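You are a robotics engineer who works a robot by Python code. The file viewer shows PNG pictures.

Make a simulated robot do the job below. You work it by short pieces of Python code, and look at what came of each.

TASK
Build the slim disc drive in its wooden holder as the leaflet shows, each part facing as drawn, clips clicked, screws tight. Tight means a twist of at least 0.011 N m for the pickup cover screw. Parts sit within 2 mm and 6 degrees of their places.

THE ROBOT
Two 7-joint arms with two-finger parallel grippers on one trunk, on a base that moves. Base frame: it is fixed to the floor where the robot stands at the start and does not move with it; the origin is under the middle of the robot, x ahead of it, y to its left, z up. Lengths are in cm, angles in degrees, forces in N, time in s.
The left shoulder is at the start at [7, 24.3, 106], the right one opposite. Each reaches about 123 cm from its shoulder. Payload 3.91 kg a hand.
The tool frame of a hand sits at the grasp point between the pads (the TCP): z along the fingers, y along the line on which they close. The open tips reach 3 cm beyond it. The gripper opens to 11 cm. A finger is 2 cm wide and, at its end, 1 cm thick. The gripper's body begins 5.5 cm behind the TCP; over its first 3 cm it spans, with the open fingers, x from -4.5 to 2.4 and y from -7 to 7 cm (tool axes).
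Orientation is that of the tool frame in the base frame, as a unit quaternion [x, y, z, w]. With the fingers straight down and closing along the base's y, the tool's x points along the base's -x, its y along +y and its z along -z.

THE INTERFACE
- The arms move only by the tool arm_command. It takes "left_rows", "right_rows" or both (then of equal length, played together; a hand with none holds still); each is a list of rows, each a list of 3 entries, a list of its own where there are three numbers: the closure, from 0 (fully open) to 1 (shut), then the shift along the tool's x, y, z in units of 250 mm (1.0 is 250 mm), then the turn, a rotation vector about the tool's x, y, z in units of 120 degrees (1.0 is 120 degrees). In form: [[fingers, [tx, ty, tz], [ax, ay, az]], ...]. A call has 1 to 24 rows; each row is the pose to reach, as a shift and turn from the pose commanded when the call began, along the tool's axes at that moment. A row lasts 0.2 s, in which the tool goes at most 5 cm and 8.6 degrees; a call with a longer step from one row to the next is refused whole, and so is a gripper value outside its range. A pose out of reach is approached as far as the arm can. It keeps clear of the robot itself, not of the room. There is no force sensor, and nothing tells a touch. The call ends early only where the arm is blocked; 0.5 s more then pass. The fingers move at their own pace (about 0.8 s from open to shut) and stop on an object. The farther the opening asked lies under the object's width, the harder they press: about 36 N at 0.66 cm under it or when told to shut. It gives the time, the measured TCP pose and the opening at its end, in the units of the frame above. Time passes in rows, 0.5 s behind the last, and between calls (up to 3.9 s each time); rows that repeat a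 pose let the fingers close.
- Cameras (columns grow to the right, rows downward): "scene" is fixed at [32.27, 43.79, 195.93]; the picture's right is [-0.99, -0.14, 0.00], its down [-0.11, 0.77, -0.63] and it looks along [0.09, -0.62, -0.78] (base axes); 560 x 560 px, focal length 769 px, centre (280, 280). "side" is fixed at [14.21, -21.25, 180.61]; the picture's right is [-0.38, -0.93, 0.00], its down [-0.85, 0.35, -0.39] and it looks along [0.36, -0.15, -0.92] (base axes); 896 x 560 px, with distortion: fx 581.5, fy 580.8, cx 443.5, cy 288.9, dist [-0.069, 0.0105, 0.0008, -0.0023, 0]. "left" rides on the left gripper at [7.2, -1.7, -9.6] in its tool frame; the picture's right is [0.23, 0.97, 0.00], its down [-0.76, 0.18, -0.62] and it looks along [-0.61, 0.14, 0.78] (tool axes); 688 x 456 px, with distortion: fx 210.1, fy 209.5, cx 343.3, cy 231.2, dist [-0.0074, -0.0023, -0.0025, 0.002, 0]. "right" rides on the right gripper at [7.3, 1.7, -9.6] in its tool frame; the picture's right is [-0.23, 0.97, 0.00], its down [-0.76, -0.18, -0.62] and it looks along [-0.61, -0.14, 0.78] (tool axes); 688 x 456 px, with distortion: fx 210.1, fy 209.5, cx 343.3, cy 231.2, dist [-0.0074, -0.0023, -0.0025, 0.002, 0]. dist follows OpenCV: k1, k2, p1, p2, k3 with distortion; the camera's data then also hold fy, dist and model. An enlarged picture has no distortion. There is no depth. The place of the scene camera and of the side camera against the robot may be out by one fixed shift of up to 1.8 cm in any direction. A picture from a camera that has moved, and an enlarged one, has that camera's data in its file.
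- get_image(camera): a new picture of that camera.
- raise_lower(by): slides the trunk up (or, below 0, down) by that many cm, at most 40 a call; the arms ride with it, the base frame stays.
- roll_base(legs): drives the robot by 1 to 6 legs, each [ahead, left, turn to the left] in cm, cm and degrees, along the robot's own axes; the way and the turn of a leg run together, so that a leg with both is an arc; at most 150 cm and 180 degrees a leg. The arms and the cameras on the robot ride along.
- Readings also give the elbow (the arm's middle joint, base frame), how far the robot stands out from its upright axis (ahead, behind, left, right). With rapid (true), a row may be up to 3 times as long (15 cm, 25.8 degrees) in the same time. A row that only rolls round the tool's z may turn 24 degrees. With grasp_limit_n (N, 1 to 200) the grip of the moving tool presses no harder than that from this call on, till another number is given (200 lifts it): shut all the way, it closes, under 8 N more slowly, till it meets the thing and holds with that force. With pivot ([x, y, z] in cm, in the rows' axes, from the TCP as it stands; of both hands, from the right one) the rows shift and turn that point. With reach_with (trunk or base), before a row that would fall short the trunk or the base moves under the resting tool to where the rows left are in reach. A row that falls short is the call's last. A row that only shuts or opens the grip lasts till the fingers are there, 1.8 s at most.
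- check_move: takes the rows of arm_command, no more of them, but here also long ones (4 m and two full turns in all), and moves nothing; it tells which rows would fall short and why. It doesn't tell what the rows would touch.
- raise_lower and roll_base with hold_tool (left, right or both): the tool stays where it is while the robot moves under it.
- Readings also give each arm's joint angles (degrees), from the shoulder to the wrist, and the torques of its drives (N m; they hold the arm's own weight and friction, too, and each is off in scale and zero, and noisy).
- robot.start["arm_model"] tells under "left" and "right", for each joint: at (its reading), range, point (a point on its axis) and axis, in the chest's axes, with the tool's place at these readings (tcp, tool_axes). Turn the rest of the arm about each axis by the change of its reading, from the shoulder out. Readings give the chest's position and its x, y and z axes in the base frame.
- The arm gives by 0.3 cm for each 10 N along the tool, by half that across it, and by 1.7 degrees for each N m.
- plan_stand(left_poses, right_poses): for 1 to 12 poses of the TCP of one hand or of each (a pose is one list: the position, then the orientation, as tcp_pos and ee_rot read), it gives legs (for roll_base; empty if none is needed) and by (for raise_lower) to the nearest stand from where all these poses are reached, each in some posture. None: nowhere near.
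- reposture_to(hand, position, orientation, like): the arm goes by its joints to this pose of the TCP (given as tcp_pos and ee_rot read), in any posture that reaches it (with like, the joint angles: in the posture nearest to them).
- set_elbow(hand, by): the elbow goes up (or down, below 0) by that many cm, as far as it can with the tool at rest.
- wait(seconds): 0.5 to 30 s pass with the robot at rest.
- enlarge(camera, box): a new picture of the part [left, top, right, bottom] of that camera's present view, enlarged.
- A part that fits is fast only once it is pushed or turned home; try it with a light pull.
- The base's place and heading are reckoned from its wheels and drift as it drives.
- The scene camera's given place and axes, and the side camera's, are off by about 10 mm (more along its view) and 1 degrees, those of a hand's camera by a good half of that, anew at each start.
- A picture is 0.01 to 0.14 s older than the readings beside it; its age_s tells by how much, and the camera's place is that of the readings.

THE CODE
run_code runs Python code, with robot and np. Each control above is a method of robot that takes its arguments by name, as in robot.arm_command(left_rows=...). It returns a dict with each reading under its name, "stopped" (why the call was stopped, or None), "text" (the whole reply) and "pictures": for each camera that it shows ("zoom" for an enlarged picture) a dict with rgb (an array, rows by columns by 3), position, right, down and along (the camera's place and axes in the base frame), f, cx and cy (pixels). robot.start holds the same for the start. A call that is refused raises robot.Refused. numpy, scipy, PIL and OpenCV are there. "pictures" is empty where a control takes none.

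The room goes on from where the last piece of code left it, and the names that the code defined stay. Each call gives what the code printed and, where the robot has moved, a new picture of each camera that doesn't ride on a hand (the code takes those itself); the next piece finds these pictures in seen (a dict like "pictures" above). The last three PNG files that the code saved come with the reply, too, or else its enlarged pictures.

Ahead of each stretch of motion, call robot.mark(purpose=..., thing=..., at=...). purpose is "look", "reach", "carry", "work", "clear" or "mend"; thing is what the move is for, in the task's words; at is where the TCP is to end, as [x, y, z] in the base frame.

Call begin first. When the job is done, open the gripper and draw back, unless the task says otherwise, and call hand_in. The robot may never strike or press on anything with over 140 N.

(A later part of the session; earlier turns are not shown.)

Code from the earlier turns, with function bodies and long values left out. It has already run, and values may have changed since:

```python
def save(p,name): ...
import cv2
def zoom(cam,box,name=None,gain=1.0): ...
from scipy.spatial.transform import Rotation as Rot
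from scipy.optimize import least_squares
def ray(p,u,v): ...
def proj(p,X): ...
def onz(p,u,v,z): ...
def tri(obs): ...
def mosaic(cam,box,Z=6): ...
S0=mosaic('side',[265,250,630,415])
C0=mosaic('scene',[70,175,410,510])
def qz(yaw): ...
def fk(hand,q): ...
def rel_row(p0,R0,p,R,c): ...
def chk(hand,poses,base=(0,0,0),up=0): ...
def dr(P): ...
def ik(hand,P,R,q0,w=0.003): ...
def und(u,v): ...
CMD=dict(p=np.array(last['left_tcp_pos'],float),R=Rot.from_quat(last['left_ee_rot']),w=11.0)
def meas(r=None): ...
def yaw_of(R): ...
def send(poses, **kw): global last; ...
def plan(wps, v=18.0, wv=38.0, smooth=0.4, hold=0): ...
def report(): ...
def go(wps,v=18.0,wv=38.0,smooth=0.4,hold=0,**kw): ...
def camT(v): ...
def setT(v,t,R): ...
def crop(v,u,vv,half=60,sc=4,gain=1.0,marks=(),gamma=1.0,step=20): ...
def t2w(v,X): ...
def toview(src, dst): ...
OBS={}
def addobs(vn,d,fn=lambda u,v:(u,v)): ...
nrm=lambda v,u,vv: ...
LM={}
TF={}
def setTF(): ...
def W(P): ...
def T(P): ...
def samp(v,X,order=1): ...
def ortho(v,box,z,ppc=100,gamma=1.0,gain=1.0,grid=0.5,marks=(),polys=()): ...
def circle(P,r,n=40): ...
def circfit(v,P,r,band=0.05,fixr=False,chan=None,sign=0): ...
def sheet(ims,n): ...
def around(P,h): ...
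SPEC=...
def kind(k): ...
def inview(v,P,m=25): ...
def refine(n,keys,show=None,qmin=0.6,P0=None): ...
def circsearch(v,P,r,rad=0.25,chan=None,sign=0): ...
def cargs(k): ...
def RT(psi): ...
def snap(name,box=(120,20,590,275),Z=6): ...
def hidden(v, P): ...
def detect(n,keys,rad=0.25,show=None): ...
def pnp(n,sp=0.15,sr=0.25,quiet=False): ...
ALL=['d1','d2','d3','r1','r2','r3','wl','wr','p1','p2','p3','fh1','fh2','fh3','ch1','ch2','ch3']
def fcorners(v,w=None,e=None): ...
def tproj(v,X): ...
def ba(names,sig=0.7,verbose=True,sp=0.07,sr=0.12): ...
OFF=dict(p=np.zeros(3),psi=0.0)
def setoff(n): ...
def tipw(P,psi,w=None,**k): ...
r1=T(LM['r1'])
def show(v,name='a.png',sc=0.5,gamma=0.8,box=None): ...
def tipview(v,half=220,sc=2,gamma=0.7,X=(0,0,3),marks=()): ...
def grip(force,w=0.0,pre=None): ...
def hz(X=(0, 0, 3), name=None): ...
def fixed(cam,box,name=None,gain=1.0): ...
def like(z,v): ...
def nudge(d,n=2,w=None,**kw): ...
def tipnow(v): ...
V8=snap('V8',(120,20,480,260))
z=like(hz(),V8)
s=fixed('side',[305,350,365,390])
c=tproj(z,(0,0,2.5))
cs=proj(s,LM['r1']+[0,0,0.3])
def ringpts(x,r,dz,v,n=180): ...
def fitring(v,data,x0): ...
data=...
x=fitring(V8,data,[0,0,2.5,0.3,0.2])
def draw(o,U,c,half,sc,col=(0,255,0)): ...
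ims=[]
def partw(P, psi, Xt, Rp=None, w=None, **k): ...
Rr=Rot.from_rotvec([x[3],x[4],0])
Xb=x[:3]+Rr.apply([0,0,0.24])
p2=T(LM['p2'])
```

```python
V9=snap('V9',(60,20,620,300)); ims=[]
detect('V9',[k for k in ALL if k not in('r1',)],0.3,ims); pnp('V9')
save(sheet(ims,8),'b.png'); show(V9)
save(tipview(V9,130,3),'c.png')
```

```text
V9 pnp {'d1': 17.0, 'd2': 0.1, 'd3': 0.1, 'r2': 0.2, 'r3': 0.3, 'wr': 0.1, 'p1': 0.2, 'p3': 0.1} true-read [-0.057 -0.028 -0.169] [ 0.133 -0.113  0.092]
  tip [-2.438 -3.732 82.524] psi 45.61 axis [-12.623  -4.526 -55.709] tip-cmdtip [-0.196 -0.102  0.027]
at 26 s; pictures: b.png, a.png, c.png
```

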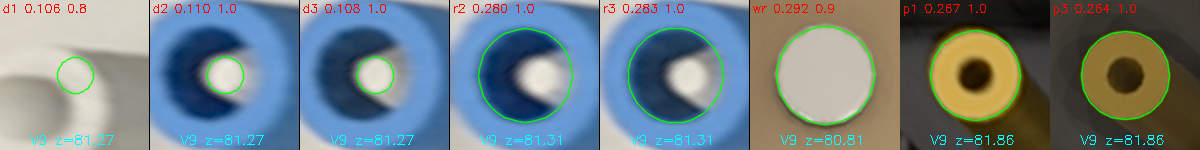

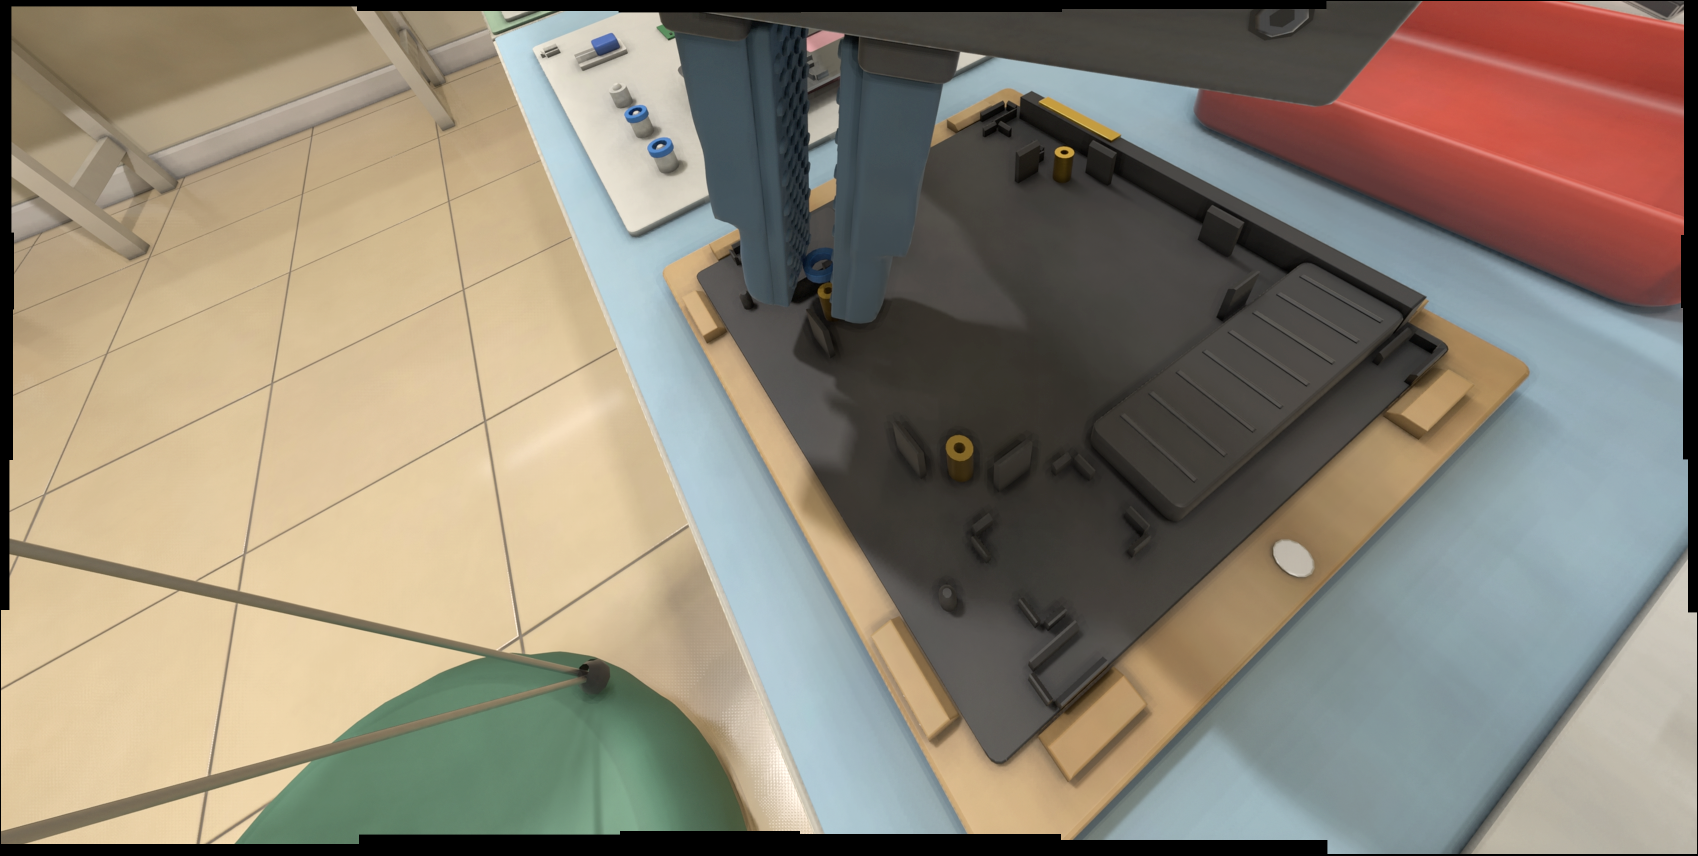

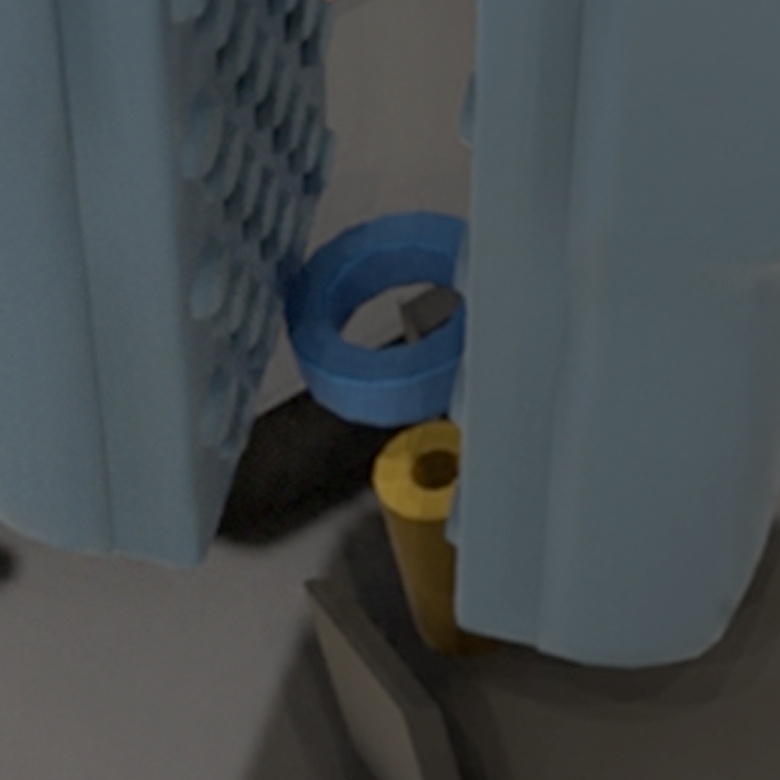

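```python
OBS.pop(('V9','d1'),None)
def pcorner(v,k,r=None):
    P=circsearch(v,T(LM[k]),SPEC['p'][0],0.1,**cargs(k)); P,r,q=circfit(v,P,0.262,0.03,fixr=True,**cargs(k)); return P,q
P,q=pcorner(V9,'p2'); print(P,q,T(LM['p2'])); OBS[('V9','p2')]=proj(V9,W(P)); pnp('V9')
def fixed_at(cam,P,name=None,gain=1.0):
    ref=S0 if cam=='side' else C0
    d=W(P)-ref['position']; x_=np.array([d@ref['right'],d@ref['down']])/(d@ref['along'])
    if cam=='side':
        K=np.array([[581.5,0,443.5],[0,580.8,288.9],[0,0,1]]);D=np.array([-0.069,0.0105,0.0008,-0.0023,0])
        u,v=cv2.projectPoints(np.array([[x_[0],x_[1],1.0]]),np.zeros(3),np.zeros(3),K,D)[0][0,0]; hw,hh=50,31
    else: u,v=x_*769+280; hw=hh=31
    return fixed(cam,[int(u-hw),int(v-hh),int(u+hw),int(v+hh)],name,gain)
z9=like(hz(),V9); Pr=T(V9['tp']+V9['tR'].apply(x[:3]))
c9=fixed_at('scene',Pr); s9=fixed_at('side',Pr)
def ringov(cam,x,v,half=70,sc=6,h=0.24,post=None):
    c_=proj(cam,v['tp']+v['tR'].apply(x[:3]+[0,0,0.3])); o=crop(cam,*c_,half,sc,gamma=.55)
    for r_,dz in((.45,0),(.283,0),(.45,h),(.283,h)): draw(o,proj(cam,ringpts(x,r_,dz,v)),c_,half,sc)
    if post is not None: draw(o,proj(cam,W(circle(post,0.262))),c_,half,sc,(255,0,0))
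    return o
save(np.hstack([ringov(z9,x,V9,post=p2),ringov(c9,x,V9,105,4,post=p2)]),'a.png'); save(s9,'b.png')
```

```text
[-2.493 -3.604 81.865] 0.875 [-2.496 -3.603 81.865]
V9 pnp {'d2': 0.2, 'd3': 0.1, 'r2': 0.2, 'r3': 0.3, 'wr': 0.1, 'p1': 0.2, 'p3': 0.1, 'p2': 0.1} true-read [-0.058 -0.028 -0.168] [ 0.123 -0.129  0.088]
  tip [-2.438 -3.733 82.525] psi 45.60 axis [-12.608  -4.535 -55.711] tip-cmdtip [-0.196 -0.102  0.029]
at 26 s; pictures: a.png, b.png
```

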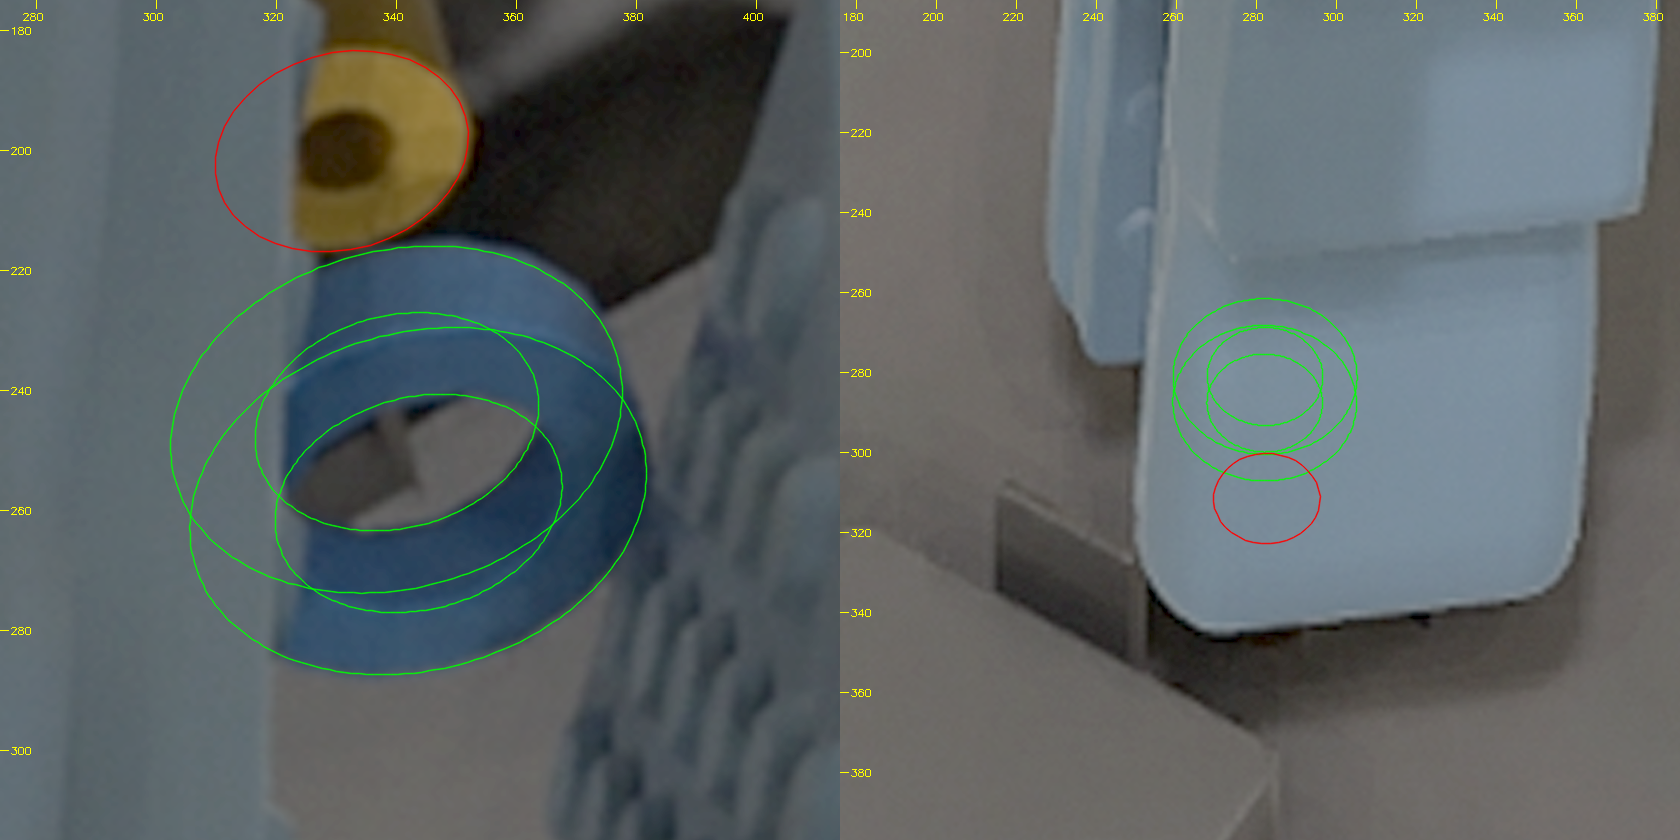

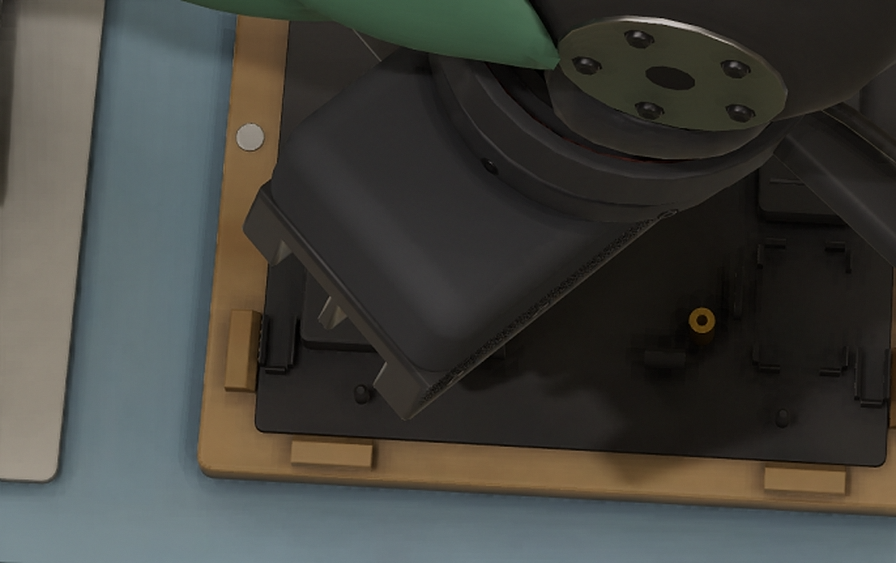

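```python
data[2]=(z,0.45,0.26,data[2][3]); x=fitring(V8,data,x); x[:2]+=[0.005,0.012]
Rr=Rot.from_rotvec([x[3],x[4],0]); Xb=x[:3]+Rr.apply([0,0,0.25])
def ptnow(v,Xt): return T(v['tp']+v['tR'].apply(Xt))
print(ptnow(V9,Xb),TF['R'].inv().apply((V9['tR']*Rr).apply([0,0,1])))
d=np.array([p2[0],p2[1],p2[2]+0.12])-ptnow(V9,Xb); print(d)
go([dict(p=CMD['p']+TF['R'].apply(d),v=1.5)],hold=1)
```

```text
ring [-0.176  0.004  2.578] tilt [12.982  6.525] rms 0.7741407257560678
[-2.471 -3.589 82.706] [ 0.019 -0.    -1.   ]
[-0.025 -0.014 -0.722]
t 26.9 tcp [ 41.22 -28.87  84.87] yaw 20.34 w 0.84 | meas-cmd [-0.025  0.17   0.179] rot [0.091 0.275 0.114] | elbow [65.8, 10.14, 108.59] q [76.3, 10.6, -99.1, 115.3, -100.9, 97.1, -35.2] tq [53.61, -3.55, 27.42, 10.08, -0.33, 0.31, -0.43]
at 27 s; pictures: scene, side
```

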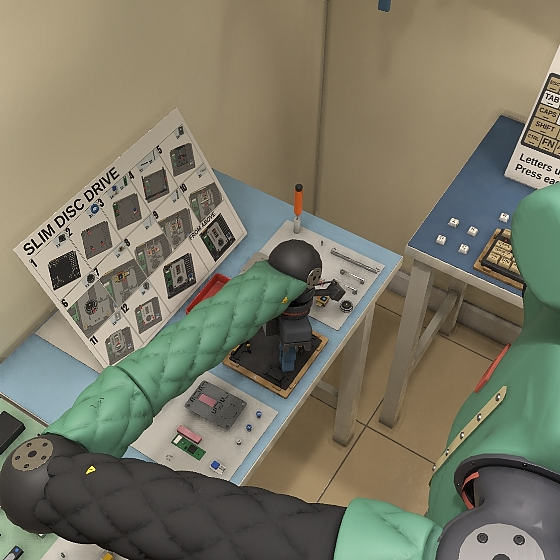

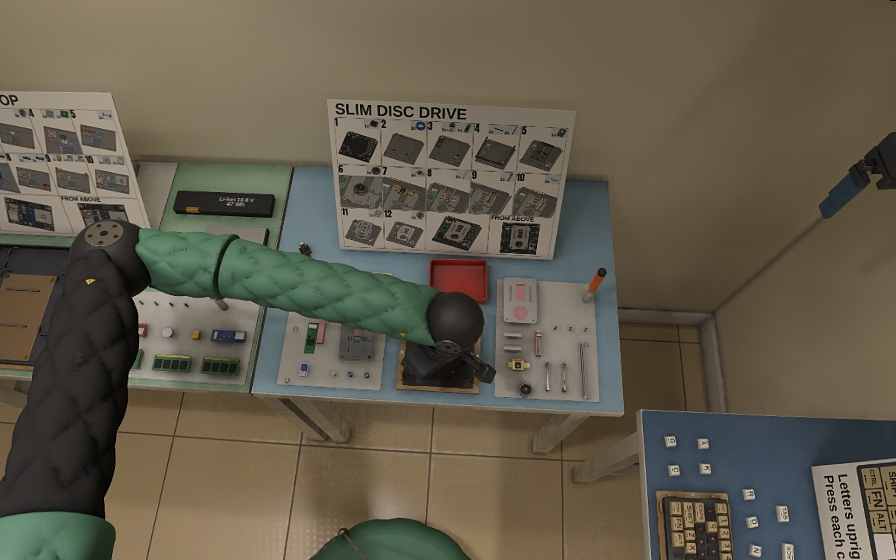

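```python
V10=snap('V10',(60,20,480,280))
detect('V10',['d2','d3','r2','r3','wr','p1','p3'],0.2); pnp('V10')
print('ring-post',ptnow(V10,Xb)-p2)
save(ringov(V10,x,V10,post=p2,h=.25),'a.png')
```

```text
V10 pnp {'d2': 0.1, 'd3': 0.1, 'r2': 0.2, 'r3': 0.2, 'wr': 0.5, 'p1': 0.4, 'p3': 0.5} true-read [-0.14  -0.044 -0.089] [ 0.22  -0.02  -0.028]
  tip [-2.547 -3.789 81.865] psi 45.61 axis [-12.587  -4.613 -55.71 ] tip-cmdtip [-0.28  -0.144  0.09 ]
ring-post [-0.084 -0.041  0.181]
at 27 s; pictures: a.png
```

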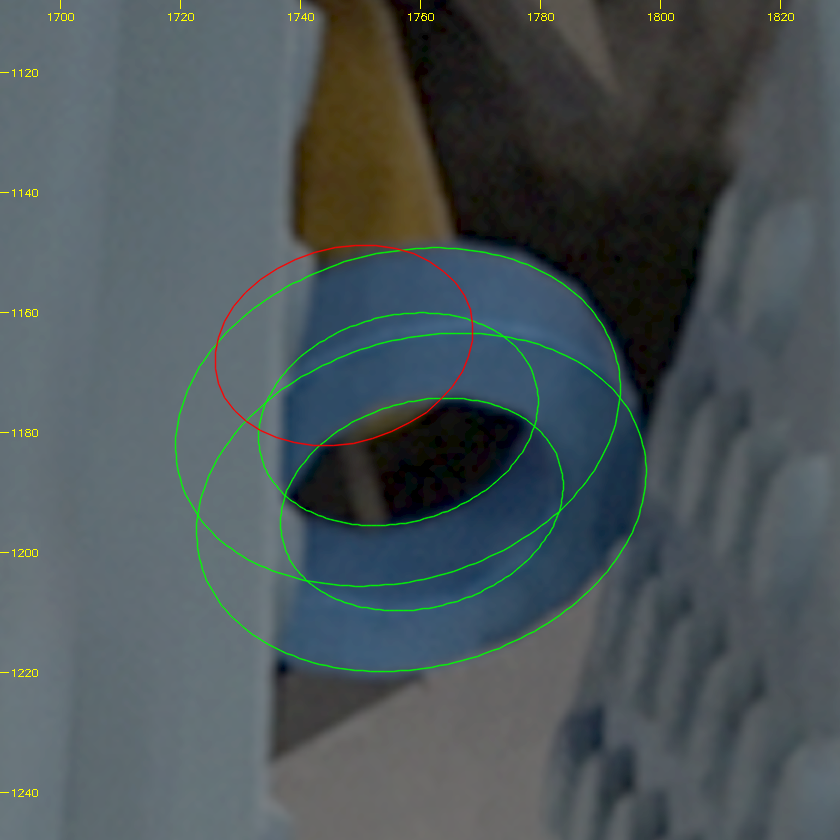

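```python
def look(name,keys,box=(60,20,480,280),rad=0.2):
    v=snap(name,box); detect(name,keys,rad); pnp(name); return v
nudge([0.07,0.03,-0.08],3)
V11=look('V11',['d2','d3','r2','r3','wr','p1','p3'])
print('ring-post',ptnow(V11,Xb)-p2)
save(ringov(V11,x,V11,post=p2,h=.25),'a.png')
```

```text
t 27.7 tcp [ 41.21 -28.94  84.77] yaw 20.35 w 0.84 | meas-cmd [-0.032  0.176  0.159] rot [0.017 0.031 0.085] | elbow [66.0, 9.91, 108.65] q [76.2, 10.5, -99.1, 115.1, -100.9, 97.1, -35.3] tq [51.29, -1.95, 26.6, 9.18, -0.24, 0.53, -0.42]
V11 pnp {'d2': 0.1, 'd3': 0.1, 'r2': 0.2, 'r3': 0.3, 'wr': 0.5, 'p1': 0.3, 'p3': 0.6} true-read [-0.072 -0.016 -0.042] [ 0.007 -0.049 -0.019]
  tip [-2.411 -3.738 81.811] psi 45.60 axis [-12.598  -4.572 -55.711] tip-cmdtip [-0.214 -0.122  0.117]
ring-post [0.052 0.01  0.128]
at 28 s; pictures: scene, side, a.png
```

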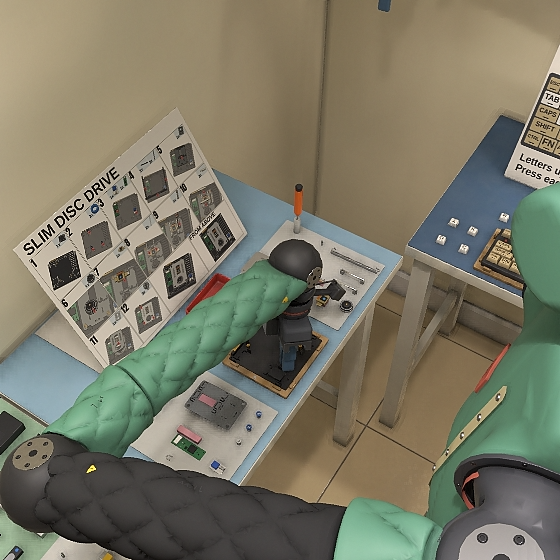

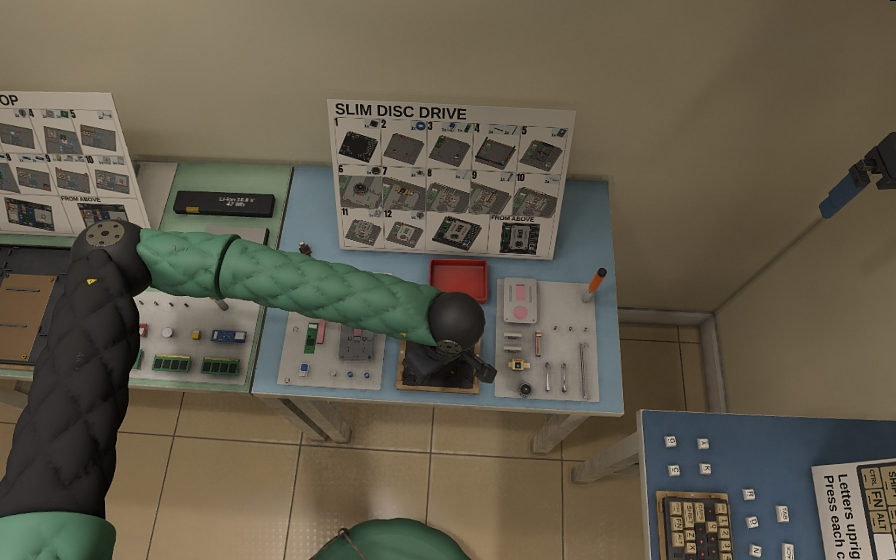

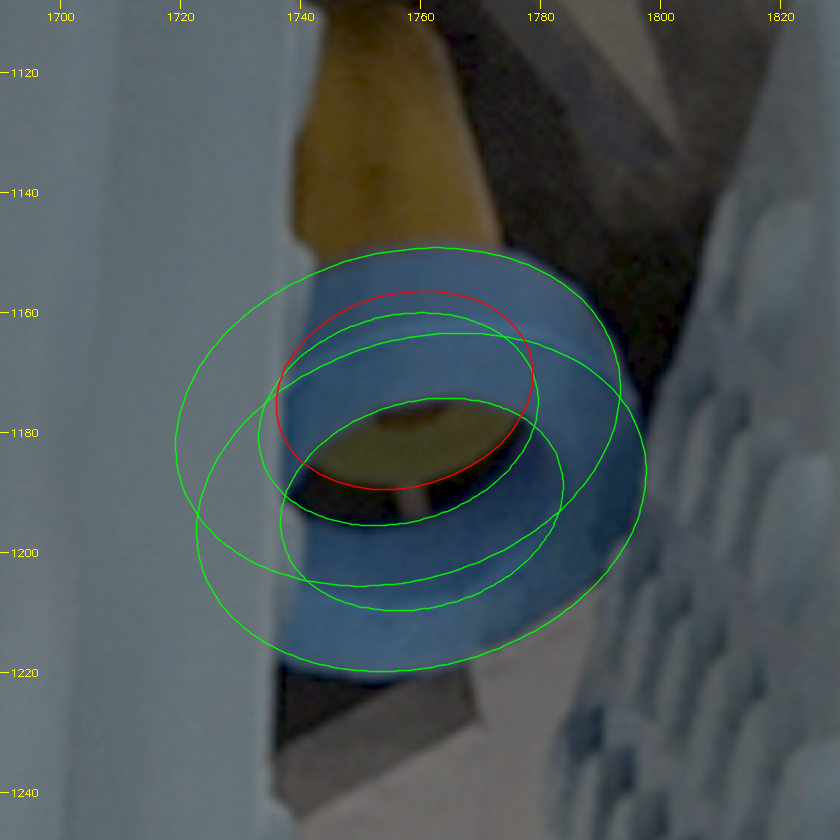

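```python
nudge([-0.02,0.0,-0.24],4)
V12=look('V12',['d2','d3','r2','r3','wr','p1','p3'])
print('ring-post',ptnow(V12,Xb)-p2)
save(ringov(V12,x,V12,post=p2,h=.25),'a.png')
```

```text
t 28.6 tcp [ 41.25 -28.97  84.81] yaw 20.35 w 0.84 | meas-cmd [-0.001  0.128  0.439] rot [0.017 0.031 0.085] | elbow [66.03, 10.02, 108.87] q [76.2, 10.4, -99.1, 114.9, -101.0, 97.1, -35.3] tq [51.78, -2.58, 24.38, 8.83, -0.48, 0.42, -0.48]
V12 pnp {'d2': 2.4, 'd3': 7.1, 'r2': 4.9, 'r3': 0.5, 'wr': 8.4, 'p1': 9.4, 'p3': 0.4} true-read [-0.027 -0.036 -0.192] [ 0.044  0.141 -0.742]
  tip [-2.37  -3.698 81.703] psi 44.91 axis [-12.839  -4.374 -55.672] tip-cmdtip [-0.152 -0.083  0.249]
ring-post [0.096 0.049 0.02 ]
at 29 s; pictures: scene, side, a.png
```

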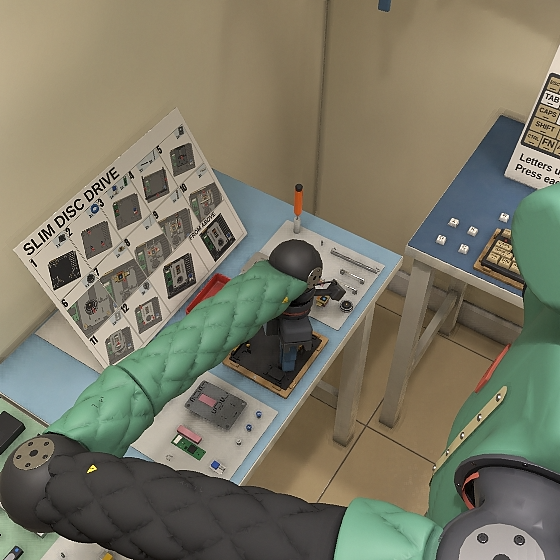

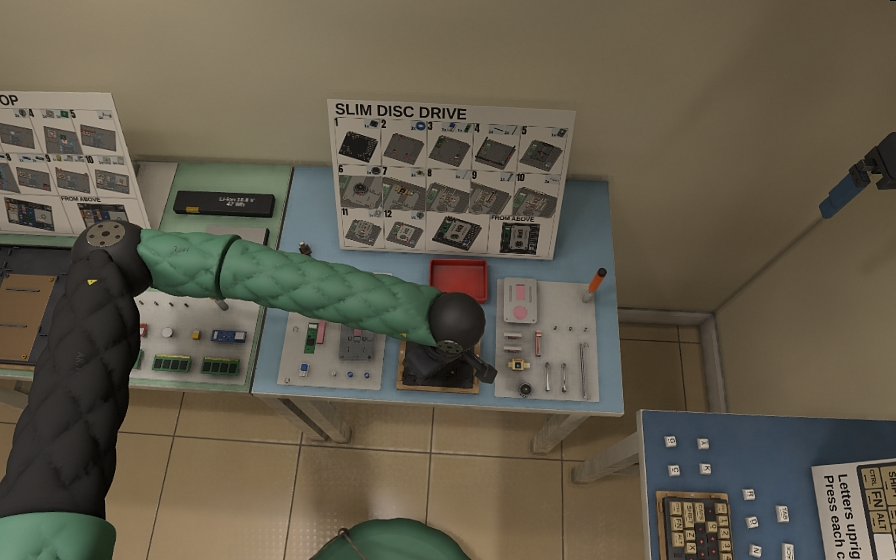

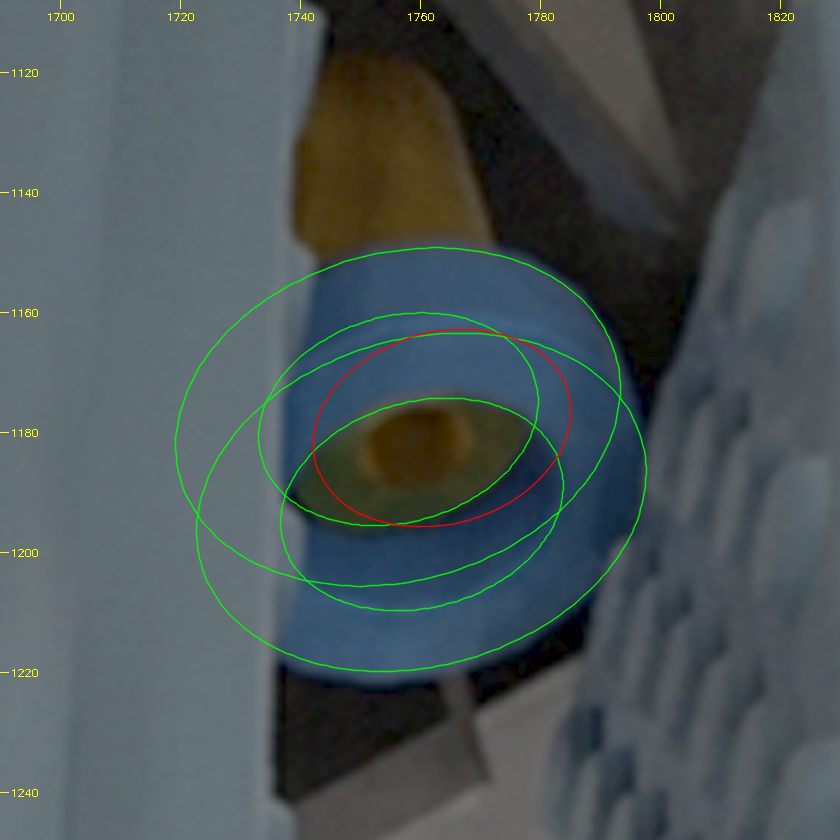

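```python
V12=snap('V12',(60,20,480,280)); ims=[]
detect('V12',['d2','d3','r2','r3','wr','p1','p3'],0.4,ims); pnp('V12')
print('ring-post',ptnow(V12,Xb)-p2, V12['nom'][0]-V11['nom'][0])
save(sheet(ims,8),'b.png')
save(ringov(V12,x,V12,post=p2,h=.25),'a.png')
```

```text
V12 pnp {'d2': 0.2, 'd3': 0.3, 'r2': 0.1, 'r3': 0.3, 'wr': 0.2, 'p1': 0.6, 'p3': 0.2} true-read [-0.033 -0.089 -0.198] [-0.005 -0.046 -0.041]
  tip [-2.363 -3.762 81.695] psi 45.58 axis [-12.602  -4.578 -55.709] tip-cmdtip [-0.145 -0.147  0.241]
ring-post [ 0.101 -0.015  0.012] [-0.14 -0.19 -0.18]
at 29 s; pictures: b.png, a.png
```

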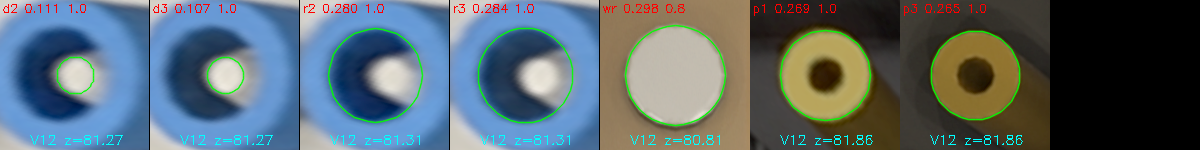

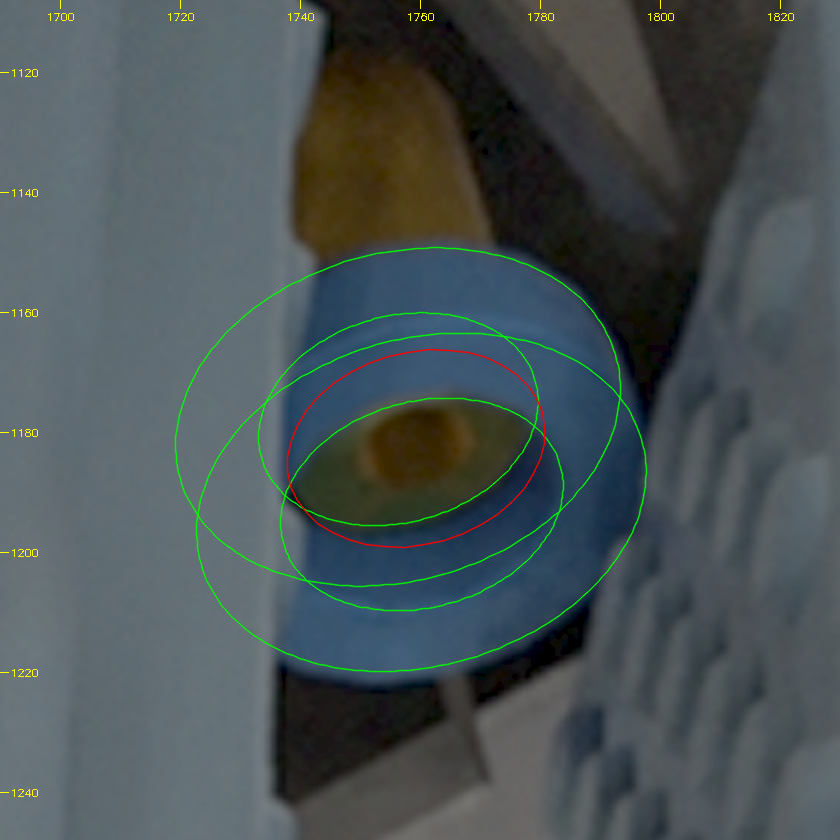

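```python
nudge([-0.12,0.015,0.02],5)
V13=look('V13',['d2','d3','r2','r3','wr','p1','p3'],rad=0.4)
print('ring-post',ptnow(V13,Xb)-p2)
save(ringov(V13,x,V13,post=p2,h=.25),'a.png')
```

```text
t 29.8 tcp [ 41.35 -28.78  84.48] yaw 20.34 w 0.85 | meas-cmd [0.034 0.215 0.089] rot [-0.002  0.143  0.098] | elbow [65.91, 10.37, 108.72] q [76.1, 10.6, -99.2, 115.1, -101.2, 97.0, -35.4] tq [51.25, -3.31, 27.15, 11.35, -0.34, 0.77, -0.42]
V13 pnp {'d2': 0.2, 'd3': 0.5, 'r2': 0.3, 'r3': 0.3, 'wr': 1.2, 'p1': 1.2, 'p3': 1.7} true-read [ 0.016 -0.051 -0.069] [0.184 0.229 0.069]
  tip [-2.538 -3.711 81.497] psi 45.75 axis [-12.796  -4.512 -55.67 ] tip-cmdtip [-0.201 -0.111  0.022]
ring-post [-0.075  0.036 -0.186]
at 30 s; pictures: scene, side, a.png
```

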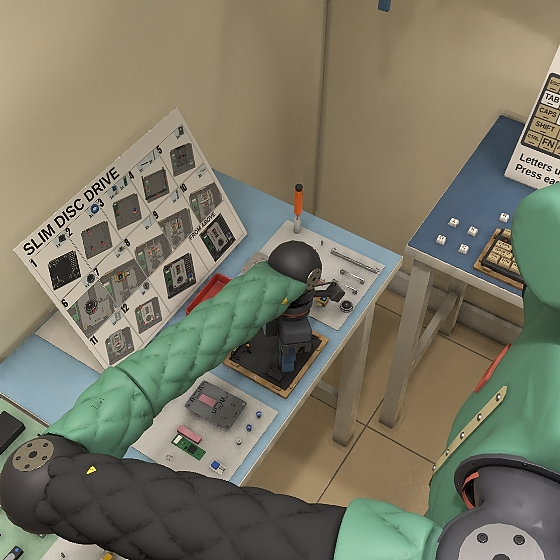

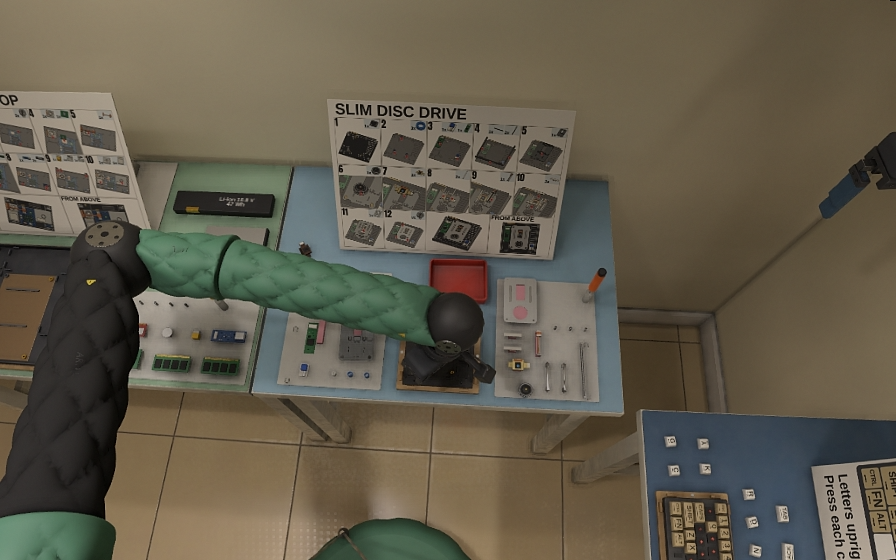

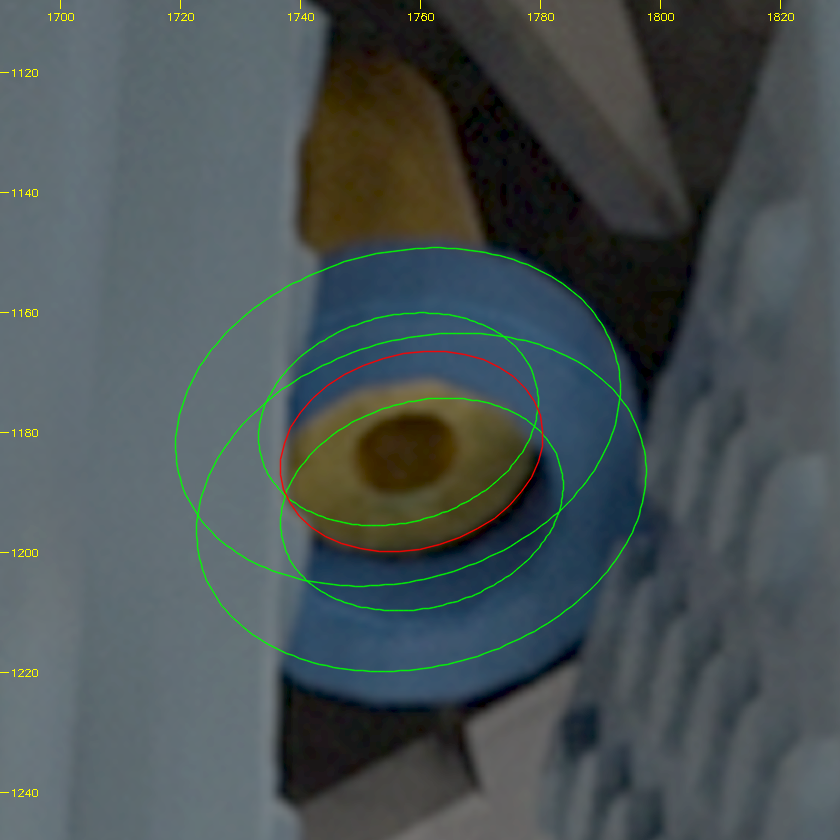

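```python
robot.mark(purpose='clear',thing='first rubber damper',at=list(CMD['p']+[0,0,2.5]))
send([(CMD['p'],CMD['R'],1.3)]*2); report()
z=like(hz(),V13); save(crop(z,*tproj(z,(0,0,3)),130,3,gamma=.55),'a.png')
```

```text
t 30.6 tcp [ 41.36 -28.75  84.49] yaw 20.34 w 1.35 | meas-cmd [0.044 0.245 0.099] rot [-0.002  0.143  0.098] | elbow [65.91, 10.49, 108.75] q [76.1, 10.6, -99.2, 115.0, -101.1, 97.0, -35.5] tq [52.7, -3.02, 26.87, 10.4, -0.35, 0.61, -0.21]
at 31 s; pictures: scene, side, a.png
```

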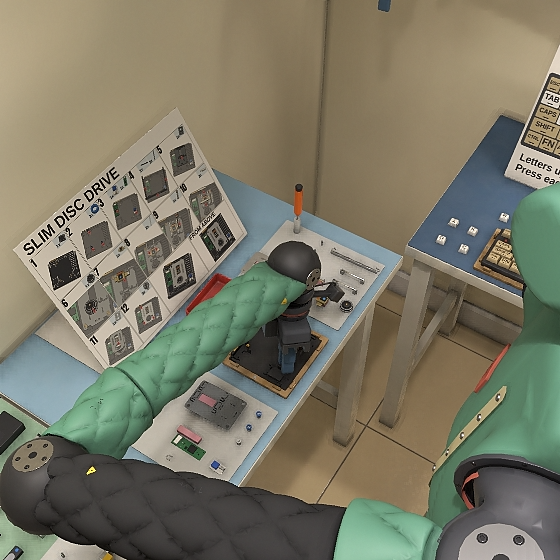

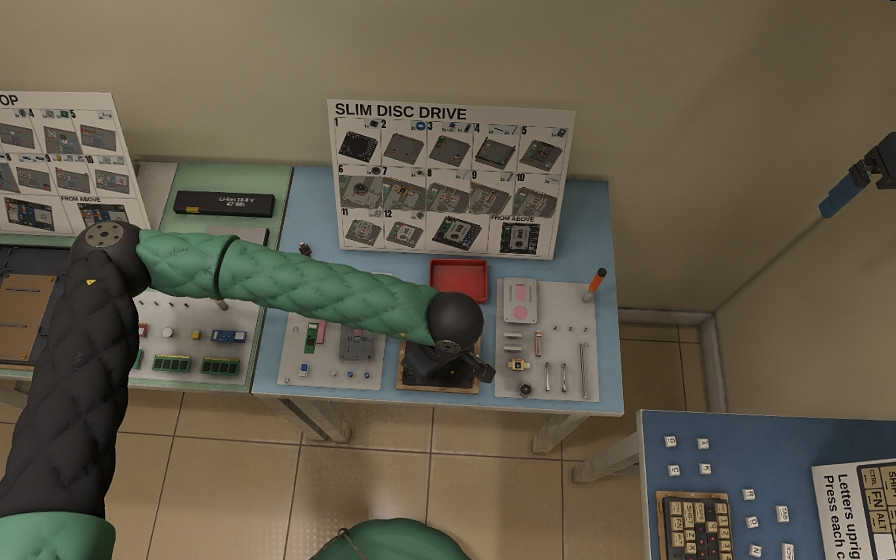

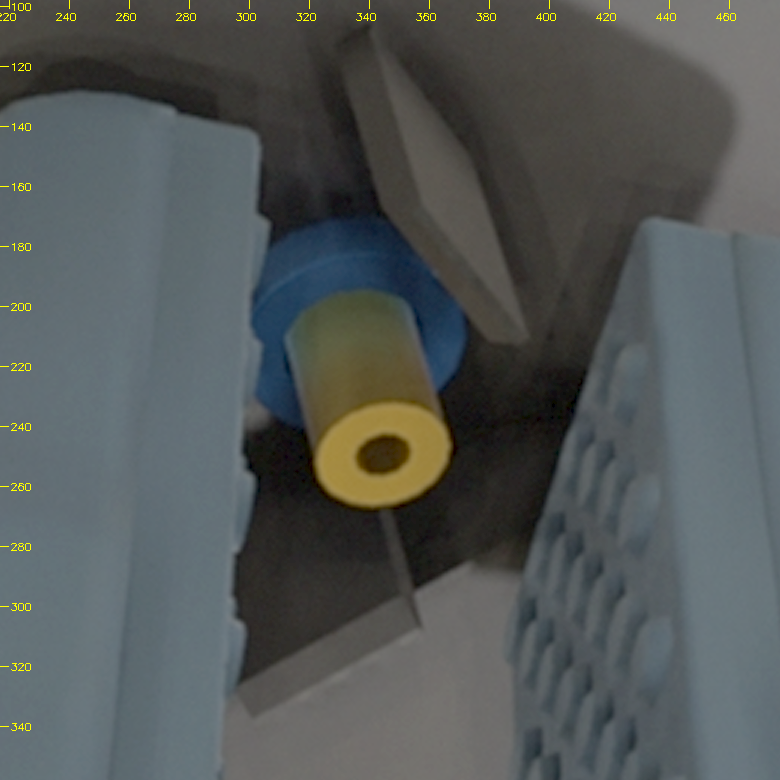

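```python
OFF['p']=np.array([-0.2,-0.125,0.07]); OFF['psi']=0.0
r3=T(LM['r3']); p3=T(LM['p3'])
go([dict(p=CMD['p']+[0,0,1.6],v=6)],smooth=0.2) if False else None
robot.mark(purpose='reach',thing='second rubber damper',at=list(W([r3[0],r3[1],84.05])))
go([dict(p=CMD['p']+[0,0,1.8],v=6),tipw([-11.5,-4.7,83.8],-38,1.5),tipw([r3[0],r3[1],82.3],-45,1.5,v=6),tipw([r3[0],r3[1],81.05],-45,1.5,v=3)],hold=1)
```

```text
t 34.7 tcp [ 44.84 -18.4   84.04] yaw -70.05 w 1.47 | meas-cmd [0.05 0.15 0.06] rot [0.    0.    0.224] | elbow [67.5, 25.48, 113.66] q [81.5, 26.7, -105.9, 128.2, -108.7, 79.3, -127.4] tq [49.74, -1.6, 24.71, 9.02, -0.19, 0.16, -0.37]
at 35 s; pictures: scene, side
```

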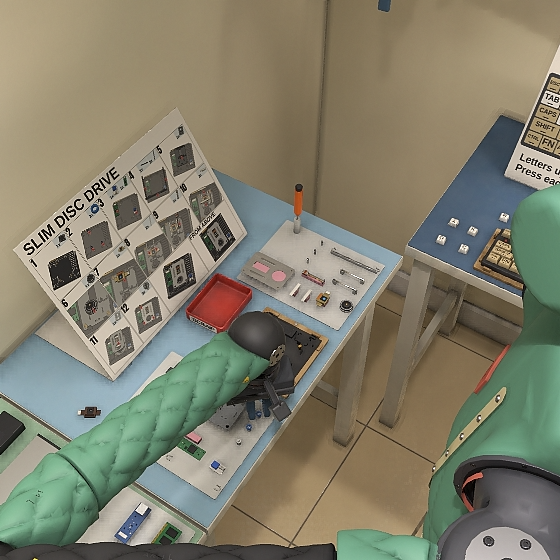

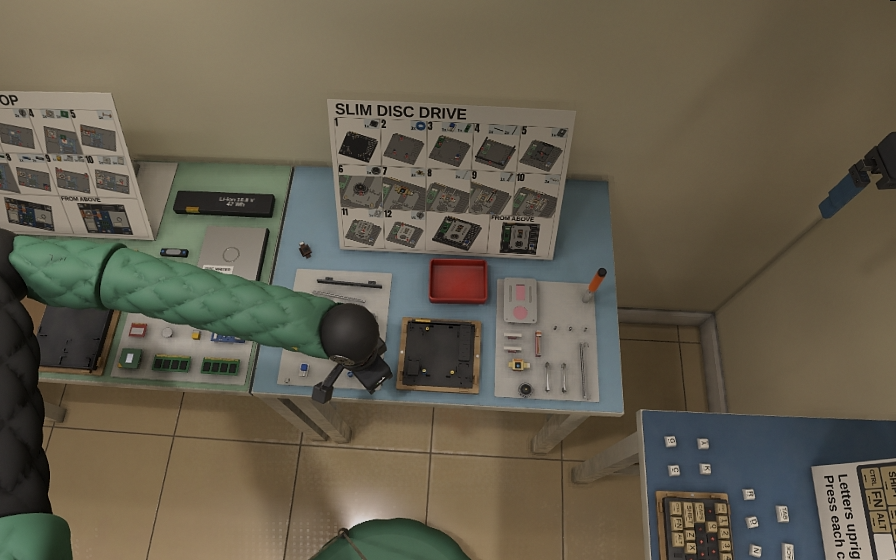

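```python
V14=snap('V14',(60,20,620,280)); ims=[]
detect('V14',['d2','d3','r2','r3','wl','p1','p2','p3','fh1','fh2','fh3'],0.4,ims); pnp('V14')
print('ring in tool',V14['tR'].inv().apply(LM['r3']-V14['tp']))
save(sheet(ims,8),'b.png'); show(V14)
```

```text
V14 pnp {'d2': 0.3, 'd3': 0.3, 'r2': 0.1, 'r3': 0.2, 'fh2': 0.2} true-read [ 0.066 -0.018  0.051] [-0.188 -0.131 -0.031]
  tip [-12.688  -4.727  81.091] psi -44.81 axis [  0.131  -0.189 -57.3  ] tip-cmdtip [-0.084 -0.046  0.111]
ring in tool [0.138 0.026 2.783]
at 35 s; pictures: b.png, a.png
```

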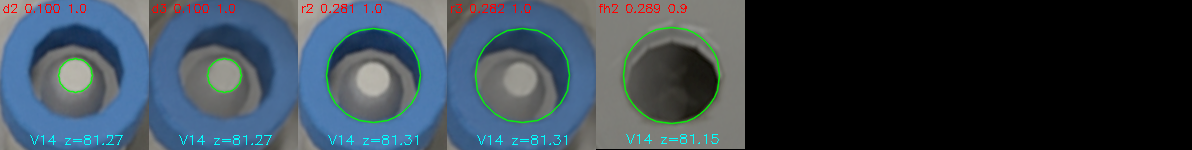

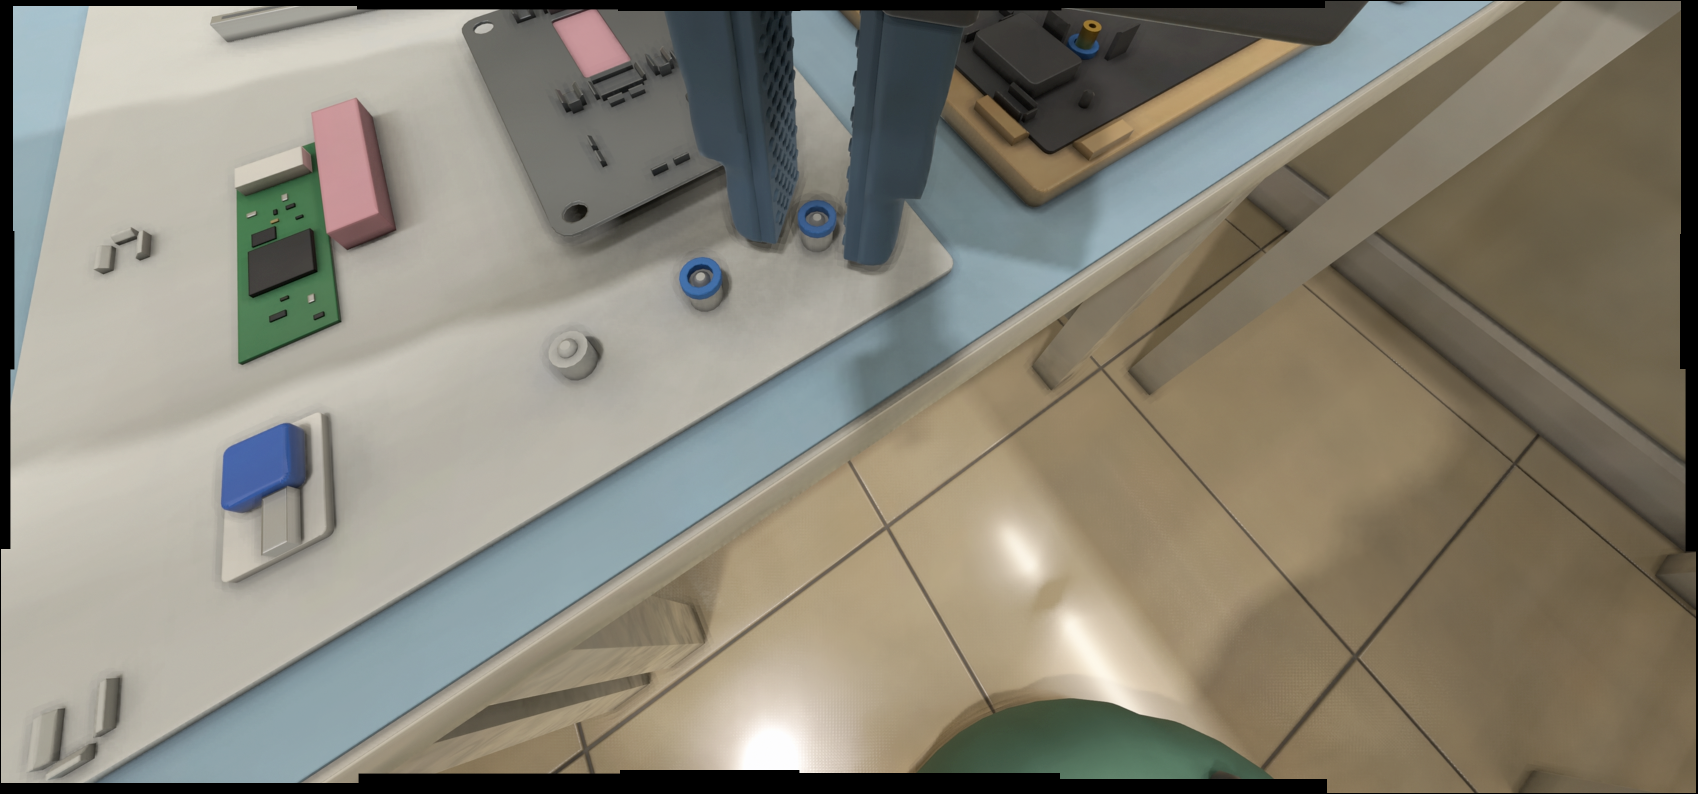

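```python
send([(CMD['p'],CMD['R'],0.72)],grasp_limit_n=5); report()
V15=look('V15',['d2','r2','fh2'],box=(250,60,560,260),rad=0.4)
x2=np.r_[V15['tR'].inv().apply(LM['r3']-V15['tp']),0,0]; print(x2)
s=fixed_at('side',r3); c_=fixed_at('scene',r3)
save(np.hstack([ringov(V15,x2,V15,h=.25),ringov(s,x2,V15,105,4,h=.25)]),'a.png')
```

```text
t 35.4 tcp [ 44.88 -18.37  84.12] yaw -70.05 w 0.86 | meas-cmd [0.09 0.18 0.14] rot [0.066 0.094 0.224] | elbow [67.5, 25.48, 113.66] q [81.5, 26.7, -105.9, 128.1, -108.7, 79.4, -127.4] tq [49.07, -0.71, 25.11, 10.23, -0.32, 0.11, -0.55]
V15 pnp {'d2': 0.2, 'r2': 0.1, 'fh2': 0.1} true-read [ 0.085 -0.064 -0.118] [-0.052 -0.053  0.05 ]
  tip [-12.718  -4.749  81.002] psi -44.73 axis [  0.034  -0.165 -57.3  ] tip-cmdtip [-0.114 -0.068  0.022]
[0.102 0.02  2.694 0.    0.   ]
at 35 s; pictures: scene, side, a.png
```

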